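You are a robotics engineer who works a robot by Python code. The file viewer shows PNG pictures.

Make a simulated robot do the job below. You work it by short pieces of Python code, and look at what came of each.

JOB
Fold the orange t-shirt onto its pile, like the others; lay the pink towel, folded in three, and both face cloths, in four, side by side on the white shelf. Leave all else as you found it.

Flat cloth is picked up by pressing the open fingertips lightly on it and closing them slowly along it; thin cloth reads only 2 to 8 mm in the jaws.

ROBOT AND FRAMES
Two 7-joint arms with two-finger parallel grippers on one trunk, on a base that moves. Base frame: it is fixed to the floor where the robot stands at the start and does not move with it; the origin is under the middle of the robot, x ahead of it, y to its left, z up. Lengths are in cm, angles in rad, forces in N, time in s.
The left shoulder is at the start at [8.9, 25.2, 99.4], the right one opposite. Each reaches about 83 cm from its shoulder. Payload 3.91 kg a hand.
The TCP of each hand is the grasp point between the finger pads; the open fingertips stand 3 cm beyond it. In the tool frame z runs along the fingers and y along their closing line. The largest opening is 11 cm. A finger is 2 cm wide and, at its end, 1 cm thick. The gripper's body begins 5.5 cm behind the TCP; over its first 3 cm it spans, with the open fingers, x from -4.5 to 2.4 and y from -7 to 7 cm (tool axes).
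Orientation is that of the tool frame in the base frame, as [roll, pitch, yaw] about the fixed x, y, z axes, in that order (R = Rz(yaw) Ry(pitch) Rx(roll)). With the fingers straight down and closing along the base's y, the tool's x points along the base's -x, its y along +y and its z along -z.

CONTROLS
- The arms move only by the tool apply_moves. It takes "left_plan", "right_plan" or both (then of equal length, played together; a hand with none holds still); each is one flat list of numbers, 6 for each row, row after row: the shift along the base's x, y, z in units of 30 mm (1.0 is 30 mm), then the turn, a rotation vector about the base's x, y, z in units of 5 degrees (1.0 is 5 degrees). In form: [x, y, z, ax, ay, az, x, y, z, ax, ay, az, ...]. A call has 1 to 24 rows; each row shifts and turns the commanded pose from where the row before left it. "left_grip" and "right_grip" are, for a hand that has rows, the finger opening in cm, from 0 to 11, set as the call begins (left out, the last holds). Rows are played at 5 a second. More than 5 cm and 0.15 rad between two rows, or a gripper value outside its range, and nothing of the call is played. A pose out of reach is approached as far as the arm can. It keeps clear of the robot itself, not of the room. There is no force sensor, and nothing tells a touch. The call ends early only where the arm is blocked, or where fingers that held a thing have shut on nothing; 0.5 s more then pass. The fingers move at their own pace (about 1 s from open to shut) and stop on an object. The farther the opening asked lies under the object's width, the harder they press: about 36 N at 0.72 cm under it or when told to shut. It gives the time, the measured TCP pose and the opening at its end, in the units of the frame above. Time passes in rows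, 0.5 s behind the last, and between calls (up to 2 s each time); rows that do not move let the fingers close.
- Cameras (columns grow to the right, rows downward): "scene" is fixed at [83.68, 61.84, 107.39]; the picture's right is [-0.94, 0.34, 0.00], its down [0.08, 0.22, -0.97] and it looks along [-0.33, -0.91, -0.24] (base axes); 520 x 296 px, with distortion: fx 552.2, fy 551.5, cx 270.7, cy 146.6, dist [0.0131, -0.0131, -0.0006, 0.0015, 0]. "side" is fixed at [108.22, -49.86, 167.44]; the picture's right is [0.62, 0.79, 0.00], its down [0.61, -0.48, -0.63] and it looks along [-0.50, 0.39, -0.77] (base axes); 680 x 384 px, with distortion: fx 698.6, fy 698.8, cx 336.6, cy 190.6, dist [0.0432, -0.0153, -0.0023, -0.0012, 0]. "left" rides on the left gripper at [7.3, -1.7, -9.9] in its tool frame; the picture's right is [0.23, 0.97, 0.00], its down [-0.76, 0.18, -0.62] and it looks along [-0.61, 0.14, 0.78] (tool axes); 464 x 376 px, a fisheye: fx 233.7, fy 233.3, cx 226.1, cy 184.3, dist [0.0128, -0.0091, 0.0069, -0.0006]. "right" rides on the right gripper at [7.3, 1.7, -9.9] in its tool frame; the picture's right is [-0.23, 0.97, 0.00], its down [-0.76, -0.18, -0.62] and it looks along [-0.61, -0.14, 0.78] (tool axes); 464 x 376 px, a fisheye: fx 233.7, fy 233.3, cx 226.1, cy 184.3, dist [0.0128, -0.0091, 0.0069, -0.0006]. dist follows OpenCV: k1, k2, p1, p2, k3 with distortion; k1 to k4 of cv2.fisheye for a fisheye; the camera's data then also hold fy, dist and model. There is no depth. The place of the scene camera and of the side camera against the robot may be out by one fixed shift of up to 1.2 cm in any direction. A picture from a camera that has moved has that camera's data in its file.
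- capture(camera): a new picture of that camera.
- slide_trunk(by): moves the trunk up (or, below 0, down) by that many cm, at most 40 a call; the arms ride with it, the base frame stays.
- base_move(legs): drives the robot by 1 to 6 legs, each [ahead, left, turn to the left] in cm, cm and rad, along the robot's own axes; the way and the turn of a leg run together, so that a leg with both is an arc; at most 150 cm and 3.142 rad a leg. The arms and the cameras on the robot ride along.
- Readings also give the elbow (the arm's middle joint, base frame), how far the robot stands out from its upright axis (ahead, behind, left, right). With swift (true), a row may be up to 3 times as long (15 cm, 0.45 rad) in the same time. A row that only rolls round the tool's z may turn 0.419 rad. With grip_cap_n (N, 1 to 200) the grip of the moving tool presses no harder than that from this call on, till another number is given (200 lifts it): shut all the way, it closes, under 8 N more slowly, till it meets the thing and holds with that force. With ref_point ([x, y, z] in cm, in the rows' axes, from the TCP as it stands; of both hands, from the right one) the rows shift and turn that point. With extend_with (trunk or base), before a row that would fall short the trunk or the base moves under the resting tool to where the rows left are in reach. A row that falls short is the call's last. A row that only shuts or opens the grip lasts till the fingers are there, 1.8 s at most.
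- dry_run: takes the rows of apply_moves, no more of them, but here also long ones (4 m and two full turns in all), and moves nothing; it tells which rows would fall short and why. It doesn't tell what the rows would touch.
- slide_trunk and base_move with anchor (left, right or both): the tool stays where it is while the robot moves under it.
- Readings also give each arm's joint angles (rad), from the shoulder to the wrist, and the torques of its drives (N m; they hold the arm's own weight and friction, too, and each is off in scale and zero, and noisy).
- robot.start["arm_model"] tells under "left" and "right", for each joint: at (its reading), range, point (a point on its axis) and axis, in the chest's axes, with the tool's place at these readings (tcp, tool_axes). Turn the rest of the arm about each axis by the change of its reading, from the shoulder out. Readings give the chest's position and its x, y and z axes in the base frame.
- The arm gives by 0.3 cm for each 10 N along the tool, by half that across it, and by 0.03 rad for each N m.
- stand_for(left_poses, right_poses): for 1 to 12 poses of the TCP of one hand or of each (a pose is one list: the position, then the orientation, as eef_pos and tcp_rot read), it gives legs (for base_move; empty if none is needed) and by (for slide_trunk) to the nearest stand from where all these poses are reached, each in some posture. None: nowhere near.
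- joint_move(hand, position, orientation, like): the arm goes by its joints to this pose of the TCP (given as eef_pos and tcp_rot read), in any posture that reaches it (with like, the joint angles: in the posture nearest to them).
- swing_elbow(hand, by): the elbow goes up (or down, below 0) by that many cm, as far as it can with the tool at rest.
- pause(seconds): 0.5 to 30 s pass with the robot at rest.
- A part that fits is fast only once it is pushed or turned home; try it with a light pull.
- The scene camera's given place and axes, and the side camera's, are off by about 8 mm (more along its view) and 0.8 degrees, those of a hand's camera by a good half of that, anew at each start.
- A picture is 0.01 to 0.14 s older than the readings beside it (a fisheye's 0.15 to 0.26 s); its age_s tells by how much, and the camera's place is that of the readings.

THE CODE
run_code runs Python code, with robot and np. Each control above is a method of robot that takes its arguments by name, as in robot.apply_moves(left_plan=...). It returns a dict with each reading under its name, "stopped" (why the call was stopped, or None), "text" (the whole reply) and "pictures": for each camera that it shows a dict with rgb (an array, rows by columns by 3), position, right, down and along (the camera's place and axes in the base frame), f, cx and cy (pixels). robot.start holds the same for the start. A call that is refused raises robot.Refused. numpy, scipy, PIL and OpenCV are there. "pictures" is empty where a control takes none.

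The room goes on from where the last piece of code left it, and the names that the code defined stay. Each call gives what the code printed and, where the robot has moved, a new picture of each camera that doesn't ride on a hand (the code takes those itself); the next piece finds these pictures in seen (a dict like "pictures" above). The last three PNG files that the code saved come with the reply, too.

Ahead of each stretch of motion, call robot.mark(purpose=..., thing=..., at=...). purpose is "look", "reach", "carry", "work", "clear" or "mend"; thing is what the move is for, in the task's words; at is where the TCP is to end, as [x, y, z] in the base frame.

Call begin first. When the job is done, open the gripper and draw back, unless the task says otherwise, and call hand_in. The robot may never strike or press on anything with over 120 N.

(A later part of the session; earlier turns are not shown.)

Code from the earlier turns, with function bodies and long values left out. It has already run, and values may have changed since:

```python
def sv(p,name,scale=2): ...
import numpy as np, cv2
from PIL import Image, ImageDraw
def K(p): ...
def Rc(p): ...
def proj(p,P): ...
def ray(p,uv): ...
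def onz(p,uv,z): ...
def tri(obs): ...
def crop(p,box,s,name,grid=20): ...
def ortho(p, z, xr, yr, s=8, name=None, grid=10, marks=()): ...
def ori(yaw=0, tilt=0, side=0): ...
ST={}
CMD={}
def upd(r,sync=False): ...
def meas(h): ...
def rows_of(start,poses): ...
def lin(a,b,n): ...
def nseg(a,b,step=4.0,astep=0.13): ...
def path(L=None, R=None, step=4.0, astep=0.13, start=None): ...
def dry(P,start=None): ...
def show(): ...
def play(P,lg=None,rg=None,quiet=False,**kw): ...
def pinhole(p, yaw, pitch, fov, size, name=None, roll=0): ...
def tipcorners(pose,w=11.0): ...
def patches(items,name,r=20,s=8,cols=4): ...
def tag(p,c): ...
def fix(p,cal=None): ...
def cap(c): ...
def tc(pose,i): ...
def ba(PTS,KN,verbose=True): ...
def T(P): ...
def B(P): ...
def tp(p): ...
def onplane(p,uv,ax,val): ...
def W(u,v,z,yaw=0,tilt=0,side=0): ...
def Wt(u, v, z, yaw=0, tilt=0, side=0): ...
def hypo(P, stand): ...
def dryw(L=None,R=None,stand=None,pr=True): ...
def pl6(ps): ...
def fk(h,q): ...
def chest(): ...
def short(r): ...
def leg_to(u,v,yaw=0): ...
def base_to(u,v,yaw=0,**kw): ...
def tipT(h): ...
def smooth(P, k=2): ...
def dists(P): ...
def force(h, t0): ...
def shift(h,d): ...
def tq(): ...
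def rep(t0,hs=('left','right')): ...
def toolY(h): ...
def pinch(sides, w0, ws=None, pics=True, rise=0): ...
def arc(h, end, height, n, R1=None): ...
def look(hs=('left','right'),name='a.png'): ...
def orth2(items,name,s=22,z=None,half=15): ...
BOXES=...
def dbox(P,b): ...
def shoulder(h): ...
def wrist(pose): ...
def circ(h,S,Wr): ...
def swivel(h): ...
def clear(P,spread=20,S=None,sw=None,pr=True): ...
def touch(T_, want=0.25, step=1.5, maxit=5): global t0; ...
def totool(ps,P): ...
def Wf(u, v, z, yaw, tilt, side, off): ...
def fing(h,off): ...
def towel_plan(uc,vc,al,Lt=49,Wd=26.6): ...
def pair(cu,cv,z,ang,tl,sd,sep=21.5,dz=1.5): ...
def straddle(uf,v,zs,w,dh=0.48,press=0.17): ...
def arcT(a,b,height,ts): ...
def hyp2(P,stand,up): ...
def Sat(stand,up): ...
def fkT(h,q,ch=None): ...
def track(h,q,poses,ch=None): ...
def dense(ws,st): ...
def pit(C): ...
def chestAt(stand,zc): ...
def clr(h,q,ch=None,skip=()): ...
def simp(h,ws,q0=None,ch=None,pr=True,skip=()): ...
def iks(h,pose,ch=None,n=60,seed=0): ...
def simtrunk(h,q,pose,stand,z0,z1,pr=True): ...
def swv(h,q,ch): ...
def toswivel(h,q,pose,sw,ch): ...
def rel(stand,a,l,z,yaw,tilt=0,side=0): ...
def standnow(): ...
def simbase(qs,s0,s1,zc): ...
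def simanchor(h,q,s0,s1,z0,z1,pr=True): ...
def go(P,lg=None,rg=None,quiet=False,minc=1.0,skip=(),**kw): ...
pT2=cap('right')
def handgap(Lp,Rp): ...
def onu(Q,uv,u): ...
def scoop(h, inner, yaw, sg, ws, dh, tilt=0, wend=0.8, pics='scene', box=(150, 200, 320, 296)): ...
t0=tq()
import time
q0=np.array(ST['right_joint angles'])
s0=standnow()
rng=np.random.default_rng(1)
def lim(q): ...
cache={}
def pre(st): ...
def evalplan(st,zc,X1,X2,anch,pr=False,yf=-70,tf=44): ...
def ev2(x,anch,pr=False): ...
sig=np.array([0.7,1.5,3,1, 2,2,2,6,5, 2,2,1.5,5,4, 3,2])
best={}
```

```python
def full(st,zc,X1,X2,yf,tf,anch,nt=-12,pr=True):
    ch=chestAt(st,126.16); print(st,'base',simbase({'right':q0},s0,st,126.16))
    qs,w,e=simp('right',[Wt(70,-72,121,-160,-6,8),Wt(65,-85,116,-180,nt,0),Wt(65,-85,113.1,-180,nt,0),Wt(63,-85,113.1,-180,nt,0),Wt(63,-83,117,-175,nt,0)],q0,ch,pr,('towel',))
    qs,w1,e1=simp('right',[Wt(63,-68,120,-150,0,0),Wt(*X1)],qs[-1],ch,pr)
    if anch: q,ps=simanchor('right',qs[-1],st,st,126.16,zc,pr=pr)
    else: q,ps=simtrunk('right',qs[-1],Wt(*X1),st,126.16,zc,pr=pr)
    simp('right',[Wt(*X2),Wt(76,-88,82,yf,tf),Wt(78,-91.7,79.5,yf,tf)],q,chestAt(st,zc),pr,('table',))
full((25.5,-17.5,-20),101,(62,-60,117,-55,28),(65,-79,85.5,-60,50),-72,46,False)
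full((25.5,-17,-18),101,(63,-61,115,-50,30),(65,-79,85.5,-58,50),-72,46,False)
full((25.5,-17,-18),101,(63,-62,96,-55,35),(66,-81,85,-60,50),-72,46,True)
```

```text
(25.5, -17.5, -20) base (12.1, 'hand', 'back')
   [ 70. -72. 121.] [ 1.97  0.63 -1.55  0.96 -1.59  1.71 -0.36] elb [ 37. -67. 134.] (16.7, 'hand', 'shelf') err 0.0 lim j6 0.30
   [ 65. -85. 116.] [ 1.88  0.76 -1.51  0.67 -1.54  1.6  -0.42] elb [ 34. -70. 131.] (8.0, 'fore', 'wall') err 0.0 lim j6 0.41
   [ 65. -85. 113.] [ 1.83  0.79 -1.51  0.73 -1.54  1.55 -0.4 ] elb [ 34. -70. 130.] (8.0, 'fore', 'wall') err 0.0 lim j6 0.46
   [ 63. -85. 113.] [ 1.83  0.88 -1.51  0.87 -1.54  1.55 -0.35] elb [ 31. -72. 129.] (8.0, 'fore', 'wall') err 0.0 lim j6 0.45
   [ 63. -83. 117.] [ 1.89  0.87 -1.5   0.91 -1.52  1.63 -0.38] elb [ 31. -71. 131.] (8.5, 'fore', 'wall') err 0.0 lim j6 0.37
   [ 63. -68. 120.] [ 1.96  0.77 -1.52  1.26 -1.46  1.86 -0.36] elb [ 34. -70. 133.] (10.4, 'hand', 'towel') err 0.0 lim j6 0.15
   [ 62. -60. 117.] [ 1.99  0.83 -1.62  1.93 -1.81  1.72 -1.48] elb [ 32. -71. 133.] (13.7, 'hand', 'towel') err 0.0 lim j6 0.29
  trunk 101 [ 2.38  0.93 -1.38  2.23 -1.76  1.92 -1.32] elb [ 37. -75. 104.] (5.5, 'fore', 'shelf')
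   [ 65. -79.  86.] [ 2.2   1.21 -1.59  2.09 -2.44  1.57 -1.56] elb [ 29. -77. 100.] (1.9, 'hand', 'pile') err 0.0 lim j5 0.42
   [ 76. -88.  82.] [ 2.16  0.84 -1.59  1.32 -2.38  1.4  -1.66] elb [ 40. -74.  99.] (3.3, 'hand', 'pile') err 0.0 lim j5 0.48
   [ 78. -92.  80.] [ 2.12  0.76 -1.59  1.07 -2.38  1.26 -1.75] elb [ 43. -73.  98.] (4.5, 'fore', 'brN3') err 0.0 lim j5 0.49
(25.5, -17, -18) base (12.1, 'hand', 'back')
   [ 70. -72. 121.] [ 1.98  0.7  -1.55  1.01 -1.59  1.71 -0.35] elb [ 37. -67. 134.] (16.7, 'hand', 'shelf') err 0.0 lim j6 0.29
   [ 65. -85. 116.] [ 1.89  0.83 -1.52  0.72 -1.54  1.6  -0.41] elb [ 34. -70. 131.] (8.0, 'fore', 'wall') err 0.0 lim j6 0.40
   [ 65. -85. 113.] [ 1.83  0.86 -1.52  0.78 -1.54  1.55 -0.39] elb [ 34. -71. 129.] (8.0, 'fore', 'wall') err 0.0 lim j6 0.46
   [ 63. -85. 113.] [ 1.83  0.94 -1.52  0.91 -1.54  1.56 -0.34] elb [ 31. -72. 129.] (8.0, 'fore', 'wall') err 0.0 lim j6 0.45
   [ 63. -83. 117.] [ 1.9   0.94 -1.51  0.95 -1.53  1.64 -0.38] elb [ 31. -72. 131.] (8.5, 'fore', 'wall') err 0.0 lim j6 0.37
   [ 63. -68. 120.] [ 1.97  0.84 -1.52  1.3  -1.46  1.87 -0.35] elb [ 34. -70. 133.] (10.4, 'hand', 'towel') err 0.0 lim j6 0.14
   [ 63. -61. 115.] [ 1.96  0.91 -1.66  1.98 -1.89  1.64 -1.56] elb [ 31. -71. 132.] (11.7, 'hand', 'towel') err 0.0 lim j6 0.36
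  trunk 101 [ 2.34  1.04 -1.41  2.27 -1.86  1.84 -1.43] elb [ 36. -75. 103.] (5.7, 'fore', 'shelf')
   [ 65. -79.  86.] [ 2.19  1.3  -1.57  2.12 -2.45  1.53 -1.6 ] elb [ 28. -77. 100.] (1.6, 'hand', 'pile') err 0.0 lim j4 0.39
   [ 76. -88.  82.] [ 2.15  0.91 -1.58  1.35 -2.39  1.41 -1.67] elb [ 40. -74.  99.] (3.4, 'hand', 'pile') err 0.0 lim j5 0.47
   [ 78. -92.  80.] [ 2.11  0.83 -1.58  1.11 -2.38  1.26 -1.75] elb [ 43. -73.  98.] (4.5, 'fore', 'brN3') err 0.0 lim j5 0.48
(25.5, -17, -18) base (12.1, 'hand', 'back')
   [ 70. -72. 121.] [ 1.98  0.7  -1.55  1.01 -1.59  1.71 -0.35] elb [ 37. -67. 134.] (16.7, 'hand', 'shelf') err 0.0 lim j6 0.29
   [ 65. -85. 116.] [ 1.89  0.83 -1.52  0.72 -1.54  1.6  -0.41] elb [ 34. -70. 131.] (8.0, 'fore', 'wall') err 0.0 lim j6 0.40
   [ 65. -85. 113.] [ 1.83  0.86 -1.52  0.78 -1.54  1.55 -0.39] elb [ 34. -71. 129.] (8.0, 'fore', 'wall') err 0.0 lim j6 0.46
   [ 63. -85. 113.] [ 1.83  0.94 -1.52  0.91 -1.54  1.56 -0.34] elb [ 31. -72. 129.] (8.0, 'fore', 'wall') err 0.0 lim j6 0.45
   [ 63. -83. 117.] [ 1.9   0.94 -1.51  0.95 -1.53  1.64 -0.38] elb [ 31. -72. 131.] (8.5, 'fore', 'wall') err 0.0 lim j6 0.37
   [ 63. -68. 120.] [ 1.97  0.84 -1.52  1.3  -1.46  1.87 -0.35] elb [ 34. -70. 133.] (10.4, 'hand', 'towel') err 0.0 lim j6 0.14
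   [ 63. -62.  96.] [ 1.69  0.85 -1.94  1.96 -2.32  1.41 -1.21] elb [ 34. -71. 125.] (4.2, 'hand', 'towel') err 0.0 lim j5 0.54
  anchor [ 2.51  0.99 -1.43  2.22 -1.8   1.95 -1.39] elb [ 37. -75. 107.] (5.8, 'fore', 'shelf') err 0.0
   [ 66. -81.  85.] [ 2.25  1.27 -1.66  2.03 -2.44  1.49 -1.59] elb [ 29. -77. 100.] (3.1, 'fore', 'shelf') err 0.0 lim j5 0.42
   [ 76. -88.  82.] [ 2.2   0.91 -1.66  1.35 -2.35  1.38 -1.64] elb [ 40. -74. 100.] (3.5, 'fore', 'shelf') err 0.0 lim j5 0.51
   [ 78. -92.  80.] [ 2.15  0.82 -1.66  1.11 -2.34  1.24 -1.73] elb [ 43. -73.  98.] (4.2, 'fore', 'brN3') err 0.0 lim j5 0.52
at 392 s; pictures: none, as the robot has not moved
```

```python
stF=(25.5,-17,-18)
qL=np.array(ST['left_joint angles'])
print(simbase({'left':qL,'right':q0},s0,stF,126.16))
q,ps=simanchor('left',qL,stF,stF,126.16,101)
print(T(ps[0]))
print(leg_to(*stF))
# arc of the base: where does the right hand go
for t_ in np.linspace(0,1,5):
    s_=np.array(s0)+(np.array(stF)-np.array(s0))*t_; p,R,pts,_=fkT('right',q0,chestAt(s_,126.16)); print(s_.round(1),T(p).round(1),T(pts[3]).round(1))
```

```text
(12.1, 'hand', 'back')
  anchor [ 2.68  0.78 -1.33  1.86  2.1  -1.98 -0.06] elb [ 70.  18. 112.] (16.4, 'upper', 'table') err 0.0
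[ 72.72145389  -9.8853445  107.25727335]
[-7.791156394949849, 23.915235287860227, -0.3131366617978375]
[ 29.4 -41.7  -0.1] [ 85.8 -67.1 128.2] [ 58.8 -79.5 137. ]
[ 28.4 -35.6  -4.5] [ 82.7 -65.3 128.2] [ 54.8 -75.5 137. ]
[ 27.5 -29.4  -9. ] [ 79.2 -63.2 128.2] [ 50.6 -71.3 137. ]
[ 26.5 -23.2 -13.5] [ 75.4 -61.  128.2] [ 46.3 -66.8 137. ]
[ 25.5 -17.  -18. ] [ 71.3 -58.5 128.2] [ 41.8 -62.  137. ]
at 392 s; pictures: none, as the robot has not moved
```

```python
robot.mark(purpose='reach',thing='pink towel',at=Wt(65,-85,116.5,-180,-12,0)[0].tolist())
base_to(*stF)
P=smooth(path(R=[Wt(70,-72,121,-160,-6,8),Wt(65,-85,117,-180,-12,0)],step=3.0,astep=0.13))
go(P,rg=9.0,skip=('towel',))
pN=cap('right'); Image.fromarray(pN['rgb']).resize((1160,940),Image.BICUBIC).save('a.png')
ortho(tp(pN),113,(48,108),(-104,-64),14,'b.png',grid=5)
```

```text
[-7.791156394949849, 23.915235287860227, -0.3131366617978375] None
left [ 73.3    0.08 107.08] err [0. 0. 0.] aerr 0.000 w 2.62 q [1.391, 0.766, -1.171, 1.899, 1.414, -1.806, -0.234] elb [60.81, 27.51, 119.2]
right [ 78.74 -48.23 127.95] err [0. 0. 0.] aerr 0.000 w 4.22 q [2.056, 0.475, -1.557, 1.093, -1.557, 1.878, -0.375] elb [50.11, -55.9, 136.91]
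t 395.2 base [27.94, -13.52, -0.174] chest [26.16, -13.28, 126.16] out [63.0, 28.0, 54.0, 44.0] trunk [-51.3, 0.1]
stand [ 25.76 -17.31   0.  ] -18.049465635276324
left [ 73.31   0.08 107.07] err [ 0.01  0.   -0.01] aerr 0.002 w 2.62 q [1.389, 0.766, -1.173, 1.899, 1.414, -1.806, -0.234] elb [60.81, 27.51, 119.2]
right [ 75.75 -75.18 119.98] err [ 0.07 -0.07  0.05] aerr 0.003 w 9.02 q [1.923, 0.806, -1.562, 0.696, -1.517, 1.613, -0.419] elb [44.1, -64.41, 131.61]
t 397.7 base [27.94, -13.51, -0.174] chest [26.15, -13.29, 126.18] out [66.0, 28.0, 54.0, 59.0] trunk [-51.3, 0.1]
at 398 s; pictures: scene, side, a.png, b.png
```

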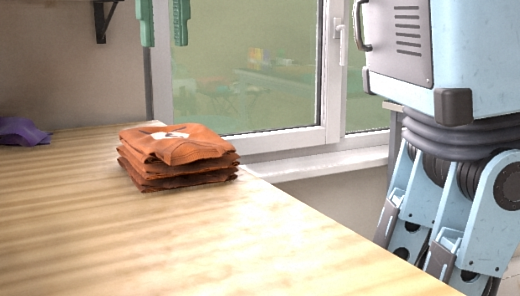

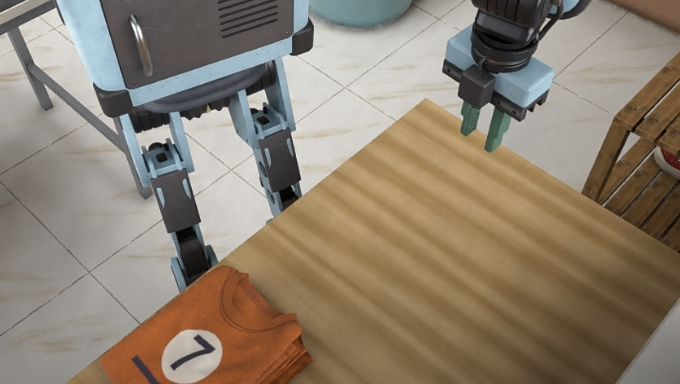

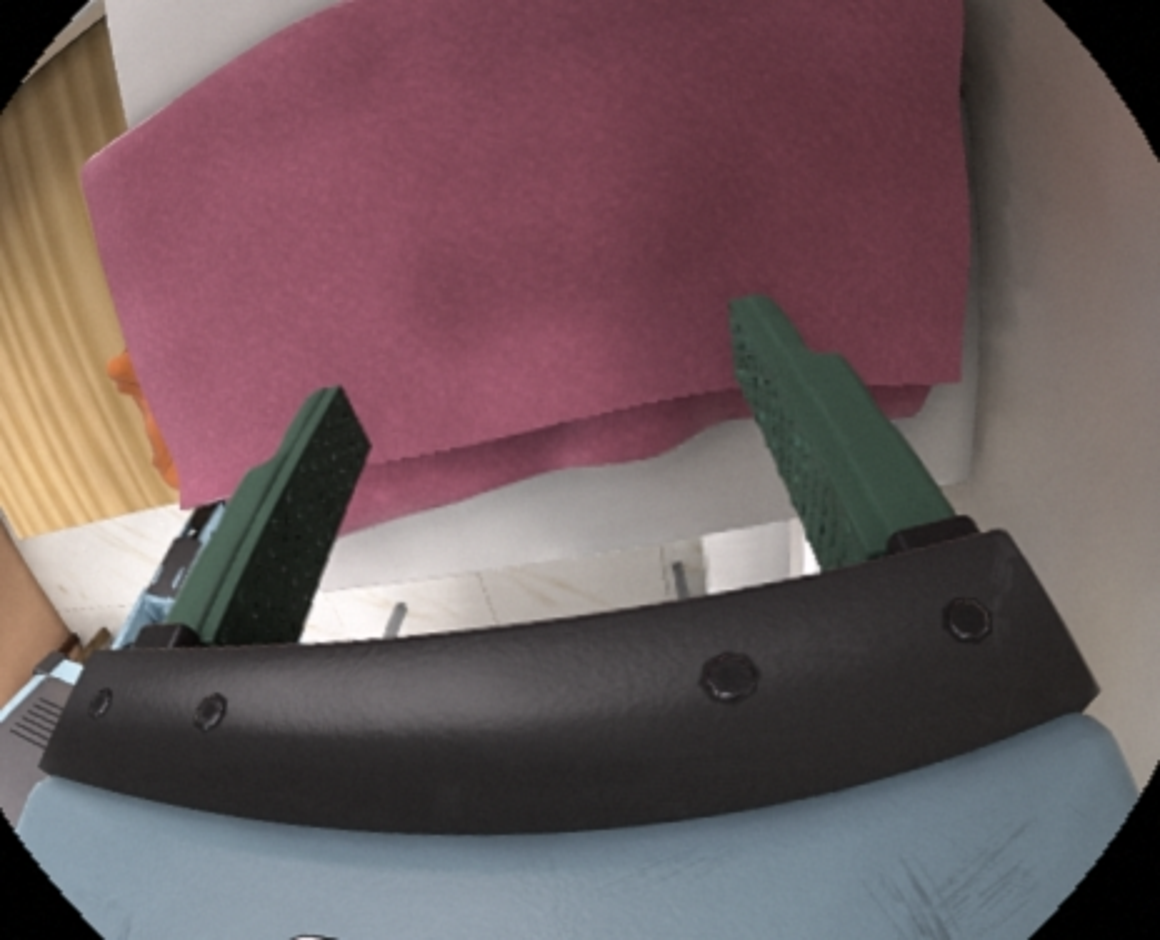

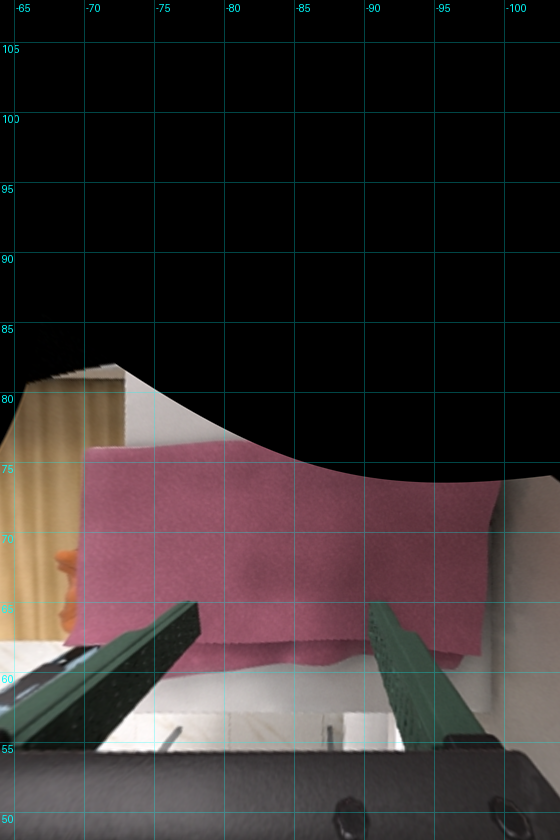

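```python
robot.mark(purpose='work',thing='pink towel',at=Wt(63.4,-85.7,113,-180,-12,0)[0].tolist())
print(simp('right',[Wt(65.8,-84.6,113,-180,-12,0),Wt(63.4,-85.7,113,-180,-12,0)],skip=('towel',))[1:])
touch({'right':Wt(65.8,-84.6,113.0,-180,-12,0)},want=0.2)
print(tipT('right'))
pN1=cap('right'); Image.fromarray(pN1['rgb']).resize((928,752),Image.BICUBIC).save('a.png')
```

```text
[ 66. -85. 113.] [ 1.85  0.83 -1.56  0.76 -1.51  1.53 -0.38] elb [ 34. -70. 130.] (8.1, 'fore', 'wall') err 0.0 lim j6 0.47
   [ 63. -86. 113.] [ 1.85  0.91 -1.56  0.85 -1.51  1.54 -0.38] elb [ 32. -72. 130.] (7.3, 'fore', 'wall') err 0.0 lim j6 0.47
((7.3, 'fore', 'wall'), 8.619182812194412e-05)
  right tip [ 65.82 -84.67 113.27] dz 0.27 F [1.6 0.1 5.4] w 9.02;
[ 65.81821972 -84.67244935 113.26528386]
at 399 s; pictures: scene, side, a.png
```

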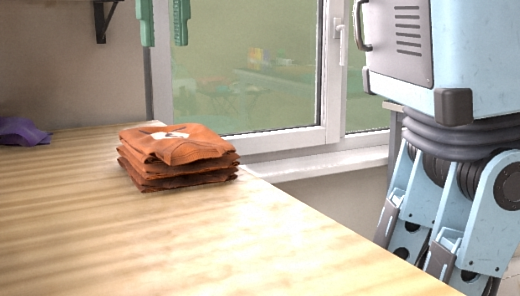

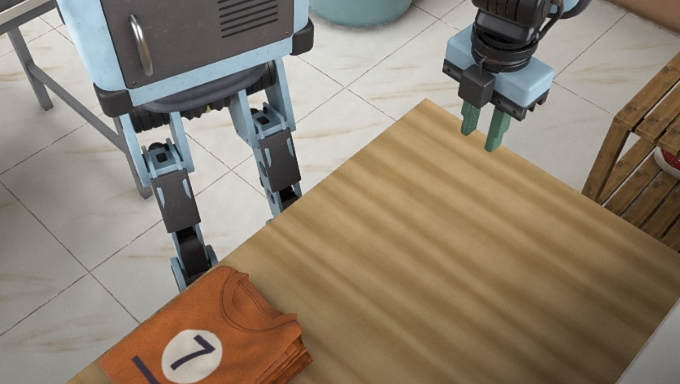

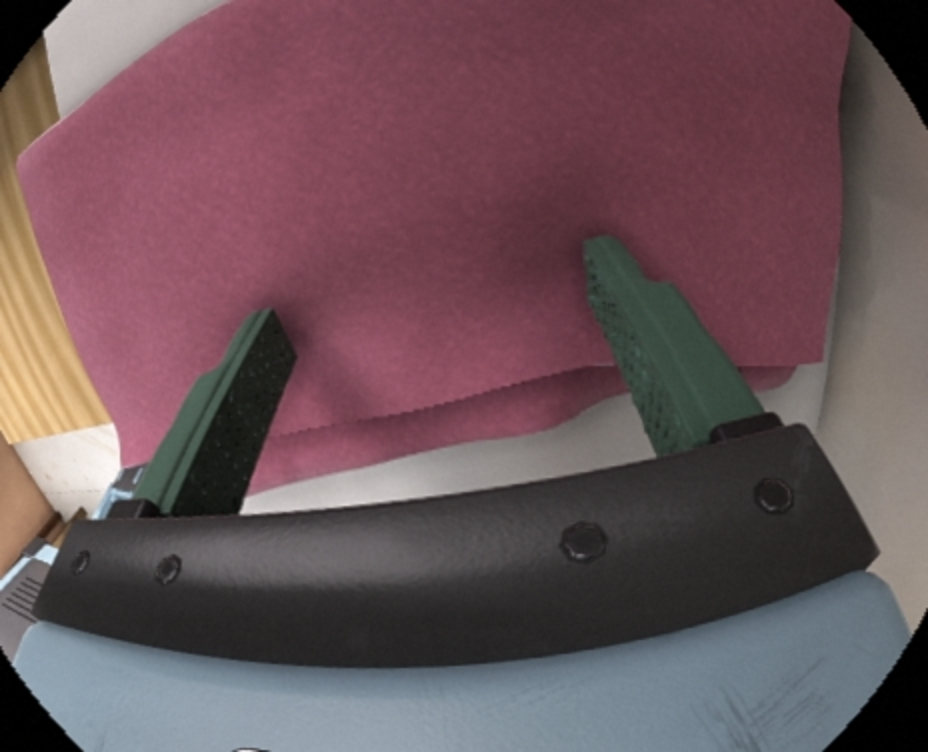

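```python
go(path(R=[Wt(63.3,-85.7,113.02,-180,-12,0)],step=0.6),skip=('towel',),quiet=True); rep(t0,['right'])
pN2=cap('right'); Image.fromarray(np.hstack([pN1['rgb'],pN2['rgb']])).resize((1485,602),Image.BICUBIC).save('a.png')
Image.fromarray(np.hstack([np.array(ortho(tp(p),113,(52,82),(-104,-64),18,grid=5)) for p in (pN1,pN2)])).save('b.png')
```

```text
right tip [ 63.52 -85.61 113.25] dz 0.23 F [5.4 0.  6.8] w 9.02;
at 400 s; pictures: scene, side, a.png, b.png
```

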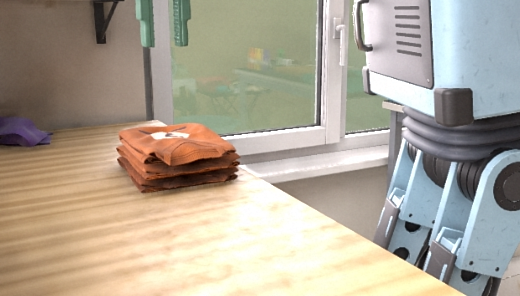

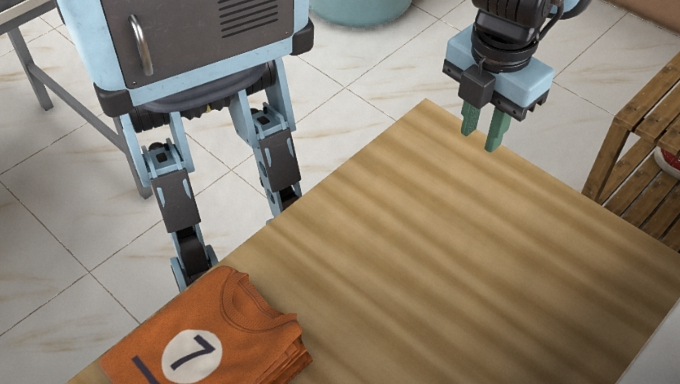

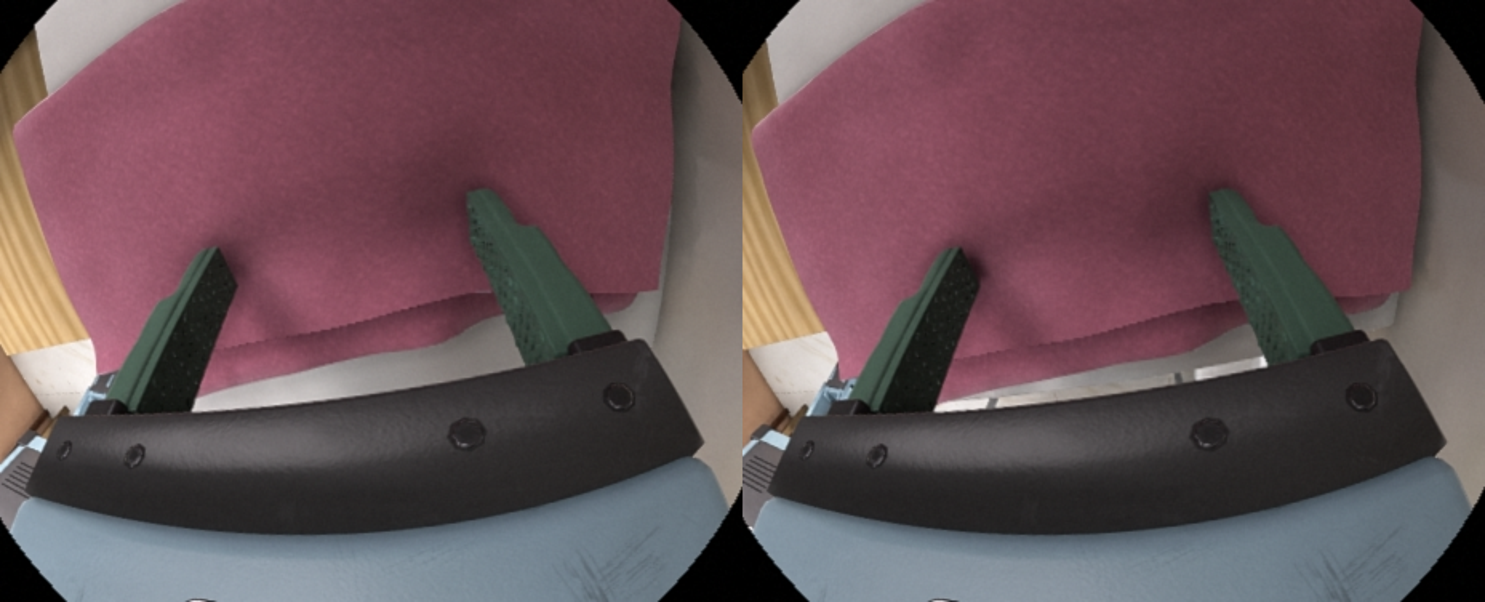

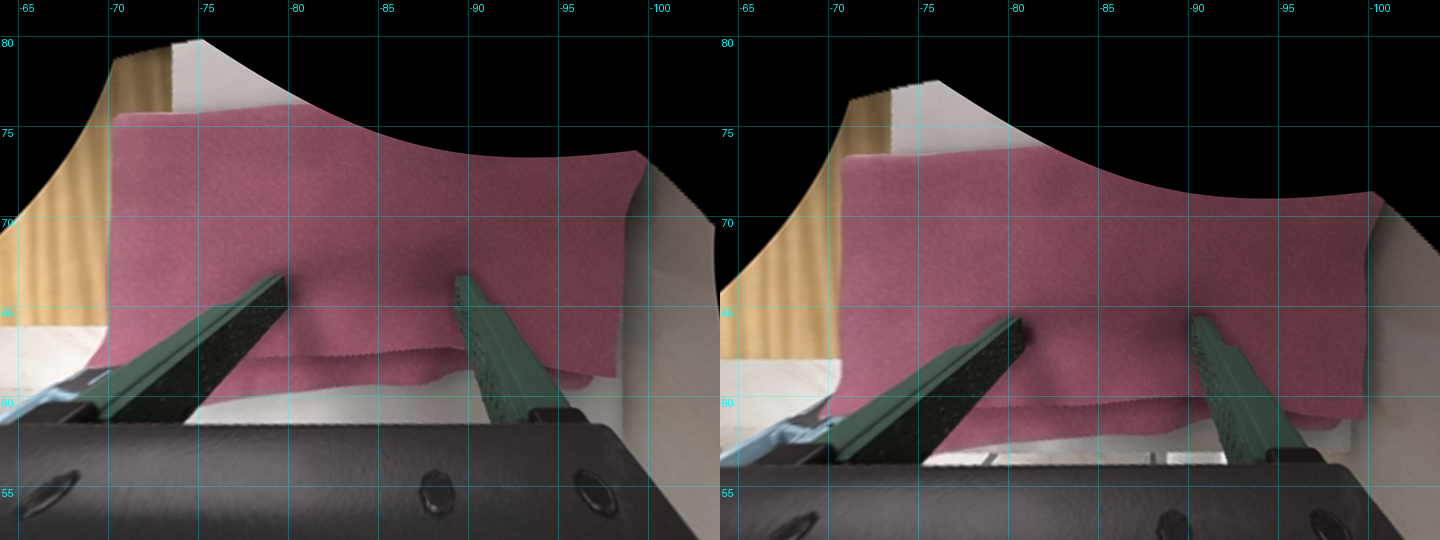

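```python
BOXES['towel']=(np.array([55.7,-100,111.]),np.array([74.3,-70.8,114.5]))
X1=Wt(63,-61,117,-52,30)
robot.mark(purpose='clear',thing='pink towel',at=Wt(63.3,-82,119,-175,-10,0)[0].tolist())
P=path(R=[Wt(63.4,-85.5,115.5,-180,-12,0),Wt(63.5,-80,119.5,-172,-8,0),Wt(63.5,-69,120.5,-145,0,0)],step=[1.5,3,3],astep=0.13)
P=smooth(P); go(P,skip=('towel',),quiet=True)
pN3=cap('right')
robot.mark(purpose='reach',thing='purple face cloth',at=Wt(78,-91.7,79,-72,46)[0].tolist())
go(path(R=[X1],step=3,astep=0.14),rg=4.2)
q,ps=simtrunk('right',np.array(ST['right_joint angles']),CMD['right'],standnow(),126.16,101)
simp('right',[Wt(67,-80,87.5,-60,48),Wt(76,-88,82,-72,46),Wt(78,-91.7,79.5,-72,46)],q,chestAt(standnow(),101),True,('table',))
Image.fromarray(pN3['rgb']).resize((928,752),Image.BICUBIC).save('a.png')
```

```text
left [ 73.32   0.06 107.08] err [ 0.02 -0.02  0.  ] aerr 0.002 w 2.62 q [1.391, 0.766, -1.171, 1.901, 1.415, -1.808, -0.234] elb [60.9, 27.49, 119.22]
right [ 69.91 -50.63 119.54] err [ 0.04 -0.13 -0.06] aerr 0.005 w 4.22 q [2.033, 0.888, -1.677, 1.951, -1.847, 1.663, -1.532] elb [41.4, -65.91, 133.2]
t 405.4 base [27.94, -13.51, -0.174] chest [26.2, -13.33, 126.13] out [52.0, 28.0, 54.0, 56.0] trunk [-51.3, 0.1]
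  trunk 101 [ 2.42  1.01 -1.43  2.26 -1.79  1.87 -1.4 ] elb [ 37. -75. 105.] (4.8, 'fore', 'towel')
   [ 67. -80.  88.] [ 2.28  1.23 -1.59  2.02 -2.36  1.56 -1.63] elb [ 30. -77. 101.] (1.6, 'fore', 'shelf') err 0.0 lim j6 0.45
   [ 76. -88.  82.] [ 2.18  0.91 -1.63  1.37 -2.37  1.4  -1.64] elb [ 40. -74.  99.] (1.7, 'fore', 'shelf') err 0.0 lim j5 0.49
   [ 78. -92.  80.] [ 2.14  0.83 -1.63  1.13 -2.36  1.26 -1.72] elb [ 43. -73.  98.] (4.3, 'fore', 'brN3') err 0.0 lim j5 0.50
at 405 s; pictures: scene, side, a.png
```

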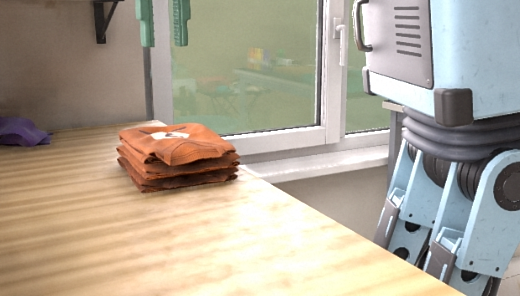

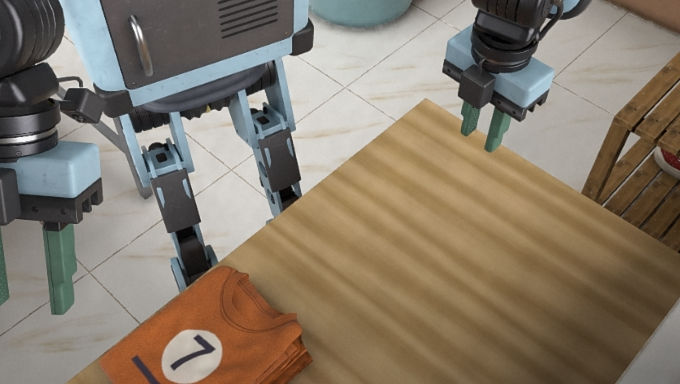

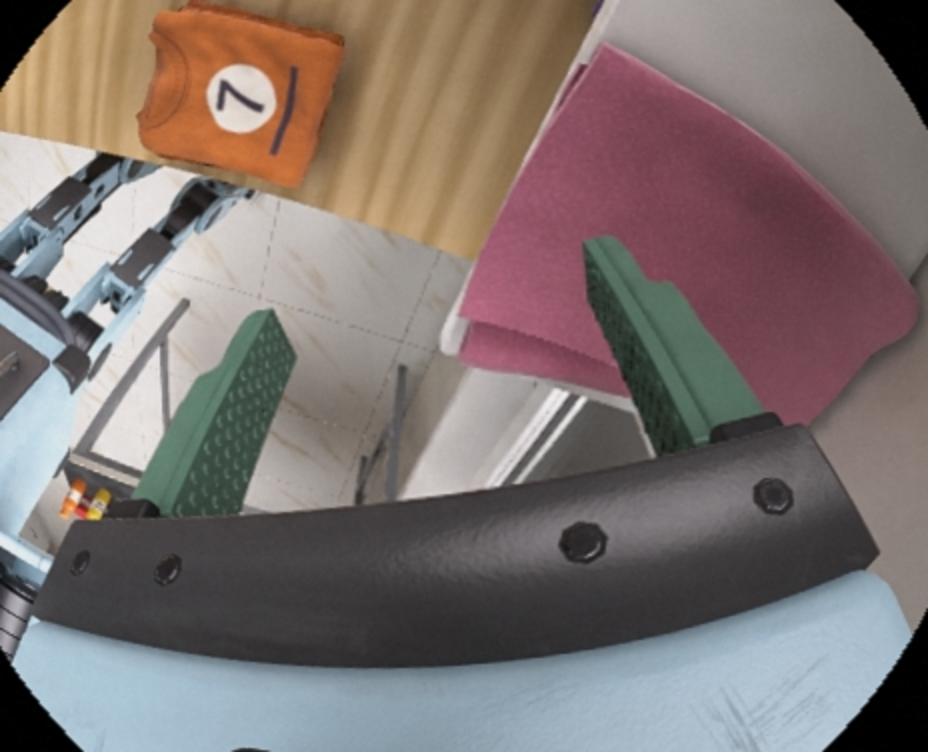

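```python
r=robot.slide_trunk(by=-25.2,anchor='left'); upd(r,True); print(r['stopped']); show()
print(tipT('right'),tipT('left'),clr('right',np.array(ST['right_joint angles'])))
for ws in ([Wt(67,-80,86,-60,50),Wt(76,-88,82,-72,46),Wt(78,-91.7,79.5,-72,46)],
           [Wt(64,-72,89,-55,42),Wt(67,-83,84.5,-62,52),Wt(75,-89,82,-72,47),Wt(78,-91.7,79.5,-72,46)],
           [Wt(63,-74,88,-55,40),Wt(66,-85,84,-64,50),Wt(74,-90,82,-72,47),Wt(78,-91.7,79.5,-72,46)]):
    simp('right',ws,skip=('table',)); print()
pF0=cap('right'); Image.fromarray(pF0['rgb']).resize((1160,940),Image.BICUBIC).save('a.png')
```

```text
None
left [ 73.29   0.1  107.14] err [0. 0. 0.] aerr 0.000 w 2.62 q [2.602, 0.778, -1.251, 1.881, 2.079, -2.018, -0.033] elb [67.3, 26.69, 111.31]
right [ 69.93 -50.67  94.47] err [0. 0. 0.] aerr 0.000 w 4.22 q [2.154, 0.97, -1.145, 2.251, -1.885, 2.009, -1.449] elb [48.22, -69.2, 100.59]
t 409.5 base [27.94, -13.51, -0.174] chest [34.77, -14.87, 101.38] out [52.0, 32.0, 54.0, 58.0] trunk [-26.1, 25.3]
[ 63.05121103 -61.1783743   91.87704393] [ 72.58593723 -10.22980882 104.14014086] (5.2, 'fore', 'shelf')
   [ 67. -80.  86.] [ 1.97  1.21 -1.32  2.03 -2.49  1.6  -1.65] elb [ 30. -77.  98.] (2.7, 'hand', 'pile') err 0.0 lim j5 0.37
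   [ 76. -88.  82.] [ 1.99  0.89 -1.33  1.36 -2.5   1.47 -1.73] elb [ 40. -74.  96.] (3.6, 'fore', 'shelf') err 0.0 lim j5 0.36
   [ 78. -92.  80.] [ 1.97  0.81 -1.34  1.12 -2.51  1.32 -1.81] elb [ 42. -73.  95.] (5.3, 'fore', 'brN3') err 0.0 lim j5 0.35

   [ 64. -72.  89.] [ 2.05  1.2  -1.23  2.22 -2.23  1.78 -1.63] elb [ 31. -77.  99.] (4.3, 'fore', 'shelf') err 0.0 lim j6 0.23
   [ 67. -83.  84.] [ 1.93  1.23 -1.33  1.97 -2.56  1.53 -1.64] elb [ 29. -77.  97.] (3.0, 'hand', 'pile') err 0.0 lim j5 0.31
   [ 75. -89.  82.] [ 1.98  0.93 -1.33  1.38 -2.52  1.46 -1.73] elb [ 39. -75.  96.] (4.7, 'fore', 'shelf') err 0.0 lim j5 0.34
   [ 78. -92.  80.] [ 1.97  0.81 -1.33  1.12 -2.51  1.32 -1.81] elb [ 42. -73.  95.] (5.3, 'fore', 'brN3') err 0.0 lim j5 0.35

   [ 63. -74.  88.] [ 2.02  1.27 -1.22  2.2  -2.21  1.71 -1.69] elb [ 29. -77.  99.] (3.0, 'fore', 'shelf') err 0.0 lim j6 0.29
   [ 66. -85.  84.] [ 1.92  1.26 -1.31  1.92 -2.52  1.5  -1.67] elb [ 29. -77.  97.] (2.5, 'fore', 'shelf') err 0.0 lim j5 0.35
   [ 74. -90.  82.] [ 1.96  0.96 -1.31  1.4  -2.52  1.45 -1.75] elb [ 38. -75.  96.] (4.4, 'fore', 'shelf') err 0.0 lim j5 0.35
   [ 78. -92.  80.] [ 1.96  0.81 -1.32  1.12 -2.52  1.33 -1.82] elb [ 42. -73.  95.] (5.2, 'fore', 'brN3') err 0.0 lim j5 0.34
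at 410 s; pictures: scene, side, a.png
```

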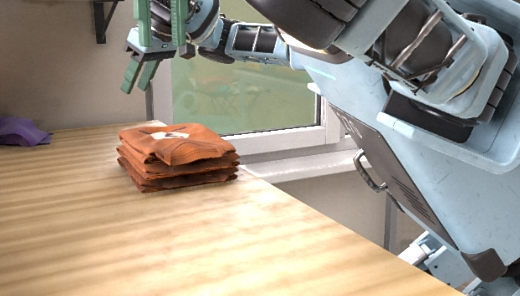

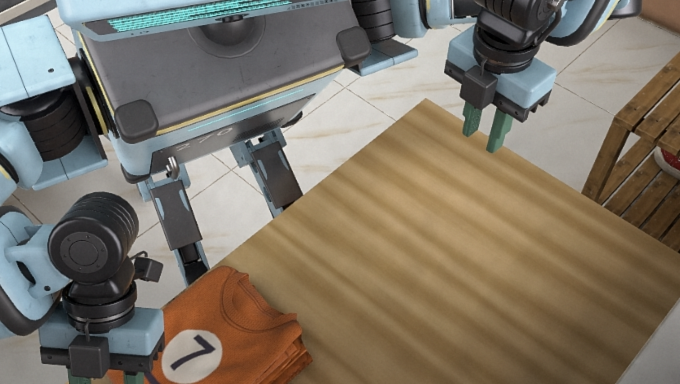

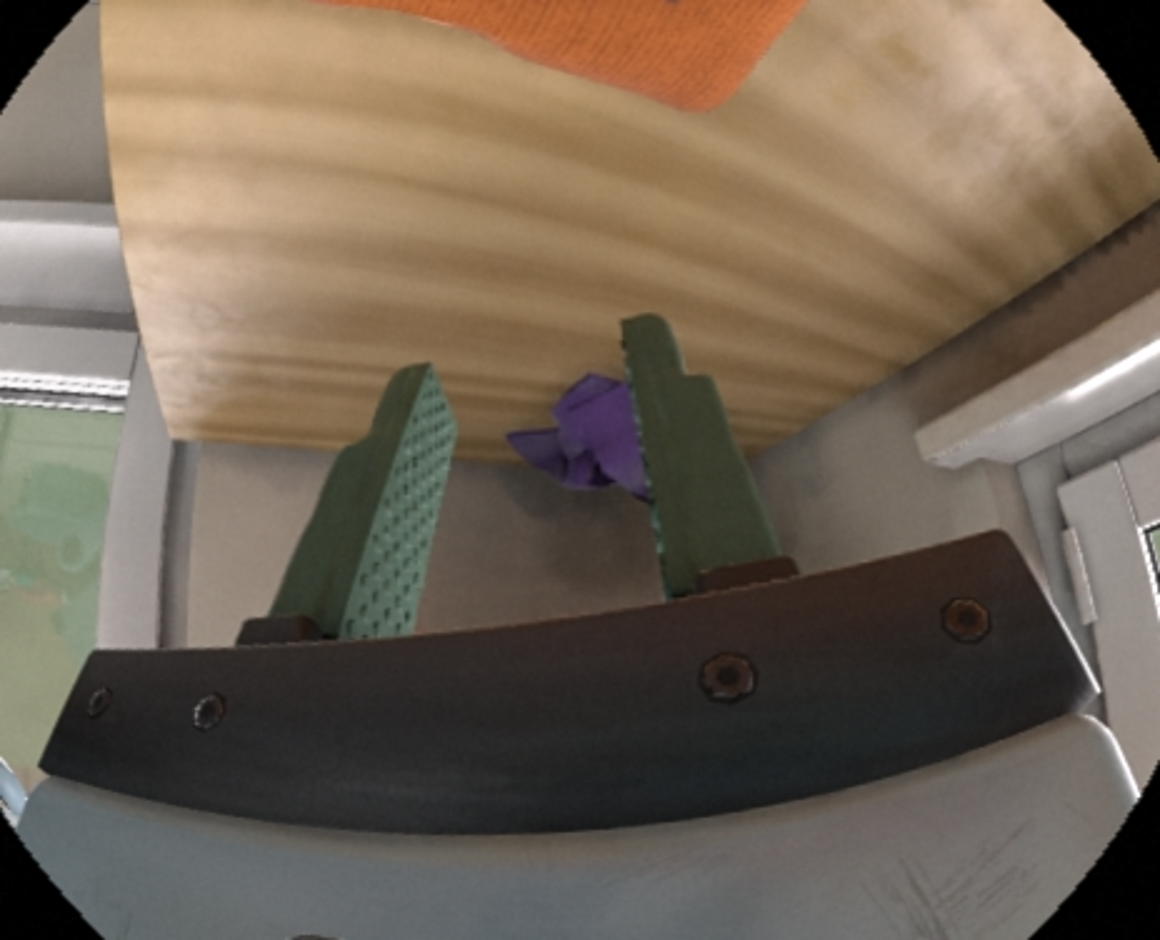

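```python
for ws in ([Wt(64,-72,89,-55,42),Wt(67,-83,84.5,-62,49),Wt(74,-89,82,-72,44),Wt(78,-91.7,78.3,-72,39)],
           [Wt(64,-72,89,-55,42),Wt(67,-83,84.5,-62,49),Wt(74,-89,82,-80,43),Wt(78,-91.7,78.3,-84,38)]):
    simp('right',ws); print()
```

```text
[ 64. -72.  89.] [ 2.05  1.2  -1.23  2.22 -2.23  1.78 -1.63] elb [ 31. -77.  99.] (4.3, 'fore', 'shelf') err 0.0 lim j6 0.23
   [ 67. -83.  84.] [ 1.95  1.23 -1.31  1.94 -2.49  1.53 -1.68] elb [ 30. -77.  98.] (2.9, 'fore', 'shelf') err 0.0 lim j5 0.37
   [ 74. -89.  82.] [ 1.98  0.95 -1.32  1.4  -2.46  1.47 -1.76] elb [ 38. -75.  96.] (3.8, 'fore', 'shelf') err 0.0 lim j5 0.40
   [ 78. -92.  78.] [ 1.98  0.78 -1.31  1.   -2.39  1.32 -1.92] elb [ 44. -72.  96.] (3.2, 'hand', 'table') err 0.0 lim j5 0.47

   [ 64. -72.  89.] [ 2.05  1.2  -1.23  2.22 -2.23  1.78 -1.63] elb [ 31. -77.  99.] (4.3, 'fore', 'shelf') err 0.0 lim j6 0.23
   [ 67. -83.  84.] [ 1.95  1.23 -1.31  1.94 -2.49  1.53 -1.68] elb [ 30. -77.  98.] (2.9, 'fore', 'shelf') err 0.0 lim j5 0.37
   [ 74. -89.  82.] [ 2.    0.88 -1.31  1.31 -2.47  1.56 -1.68] elb [ 41. -74.  96.] (3.8, 'fore', 'shelf') err 0.0 lim j5 0.40
   [ 78. -92.  78.] [ 2.01  0.66 -1.3   0.81 -2.43  1.41 -1.81] elb [ 47. -70.  96.] (3.5, 'hand', 'table') err 0.0 lim j5 0.44
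at 410 s; pictures: none, as the robot has not moved
```

```python
P=smooth(path(R=[Wt(64,-72,89,-55,42),Wt(67,-82.5,84.6,-62,48),Wt(73,-88,82.5,-75,42)],step=[2.6,2.4,1.8],astep=0.12))
go(P)
pF1=cap('right'); Image.fromarray(pF1['rgb']).resize((1392,1128),Image.BICUBIC).save('a.png')
Image.fromarray(np.hstack([np.array(ortho(tp(p),78.35,(68,96),(-103,-77),26,grid=5)) for p in (pF0,pF1)])).save('b.png')
print(T(pF1['position']))
```

```text
left [ 73.29   0.1  107.08] err [ 0.    0.   -0.06] aerr 0.002 w 2.62 q [2.602, 0.778, -1.251, 1.881, 2.079, -2.019, -0.031] elb [67.29, 26.61, 111.2]
right [ 83.85 -74.99  84.63] err [-0.01  0.03 -0.1 ] aerr 0.004 w 4.22 q [2.084, 0.963, -1.447, 1.424, -2.365, 1.51, -1.674] elb [48.61, -68.9, 98.19]
t 413.0 base [27.94, -13.51, -0.174] chest [34.77, -14.85, 101.32] out [70.0, 32.0, 54.0, 57.0] trunk [-26.1, 25.3]
[ 71.08927877 -73.89557662  87.05      ]
at 413 s; pictures: scene, side, a.png, b.png
```

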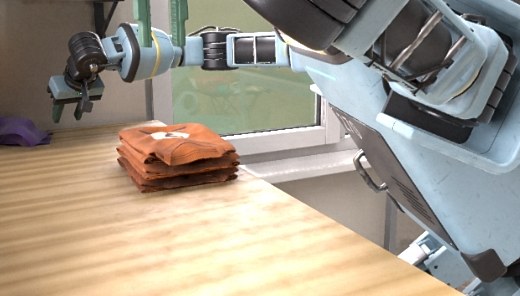

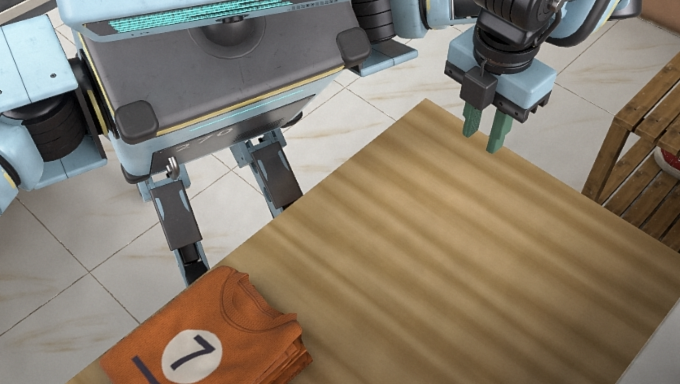

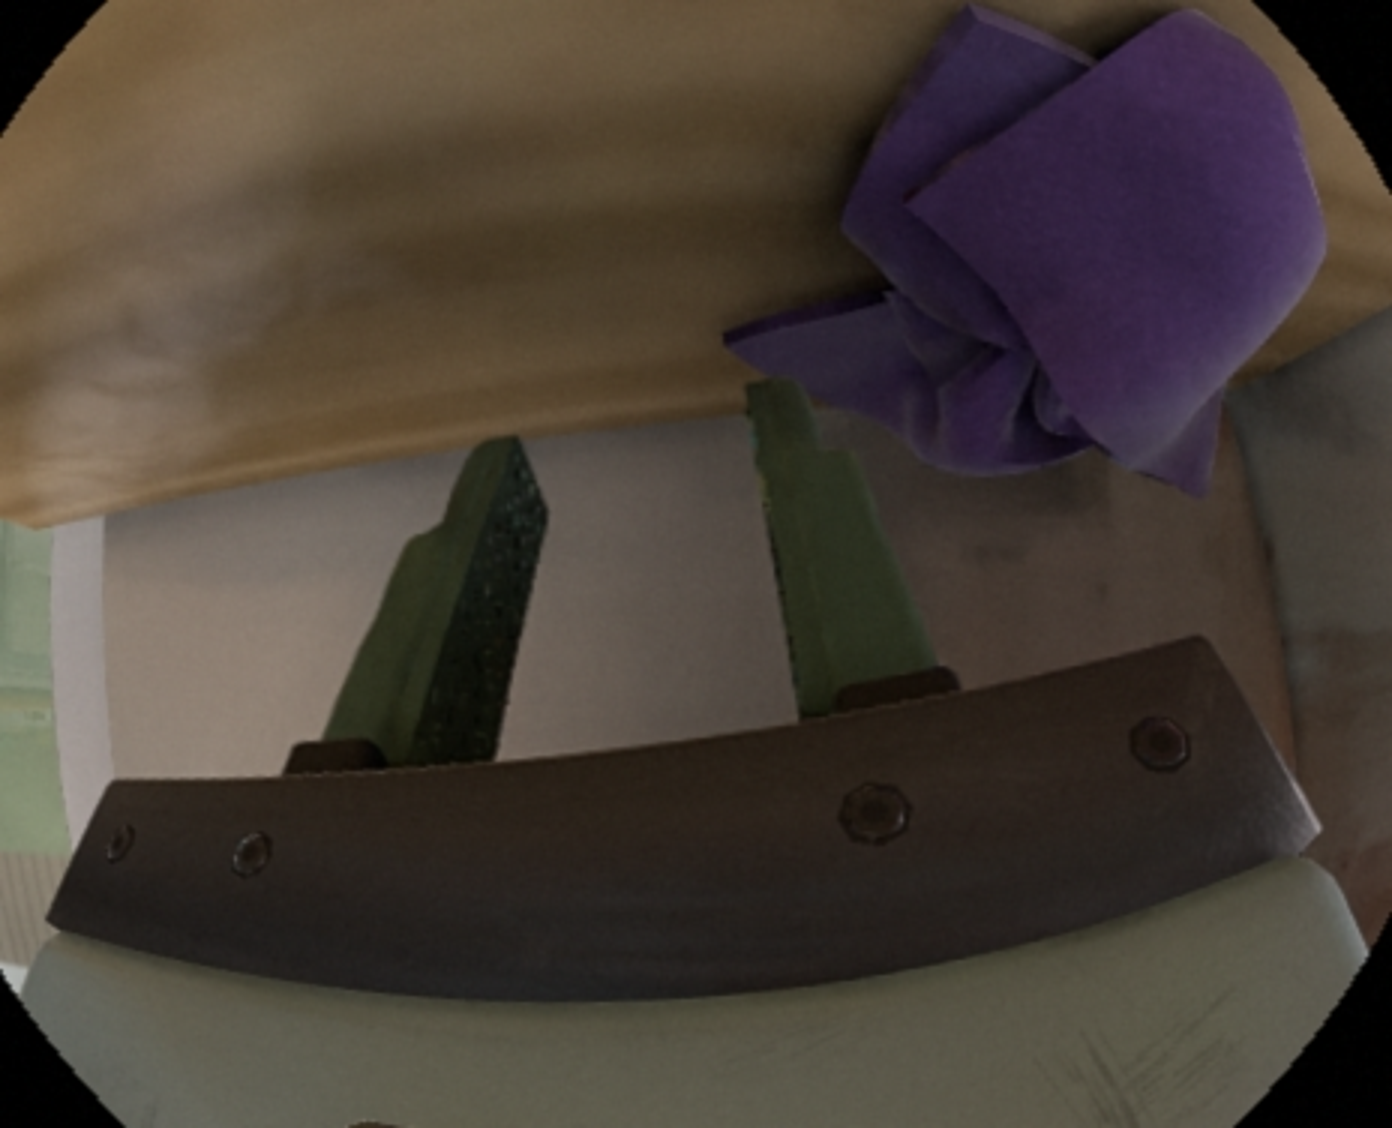

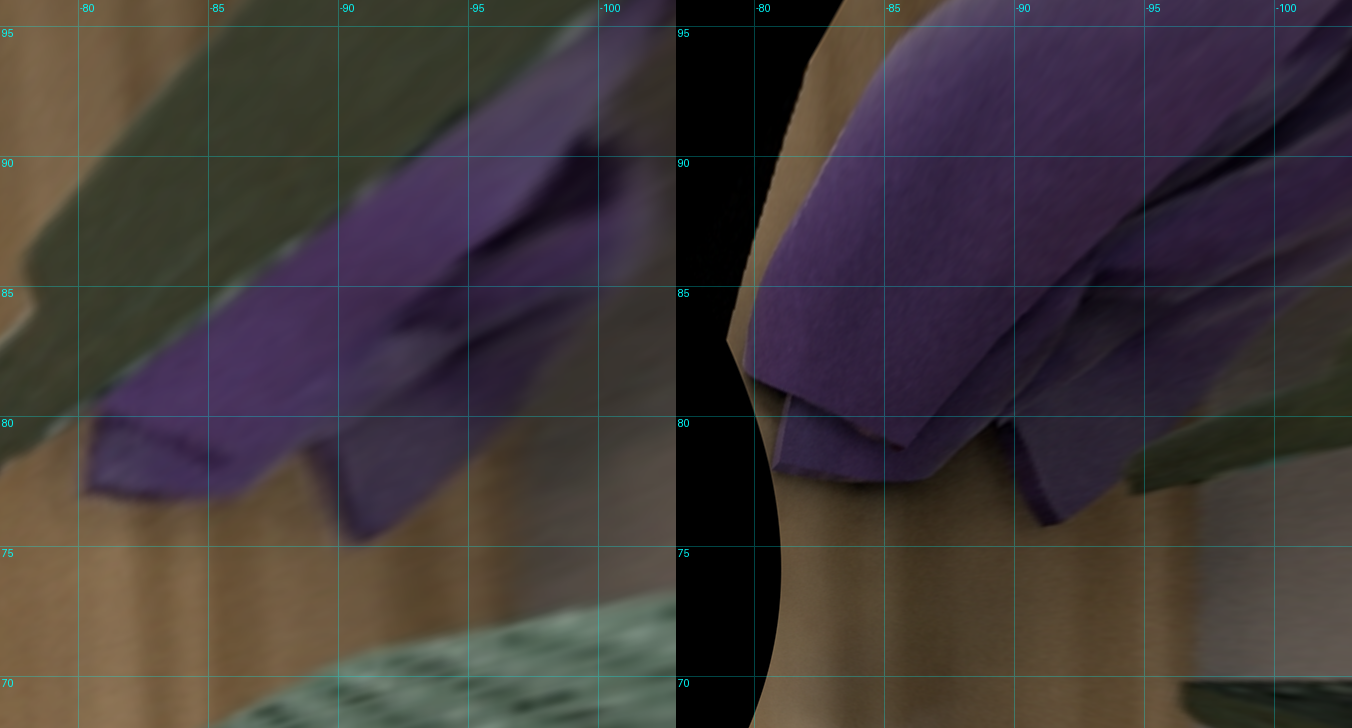

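```python
def enh(p,g=2.2):
    q=dict(p); q['rgb']=np.clip(p['rgb'].astype(float)*g,0,255).astype(np.uint8); return q
crop(enh(pF1),(225,60,415,175),8,'a.png',10)
crop(enh(pT2,1.8),(290,80,405,170),11,'b.png',10)
```

```text
at 413 s; pictures: a.png, b.png
```

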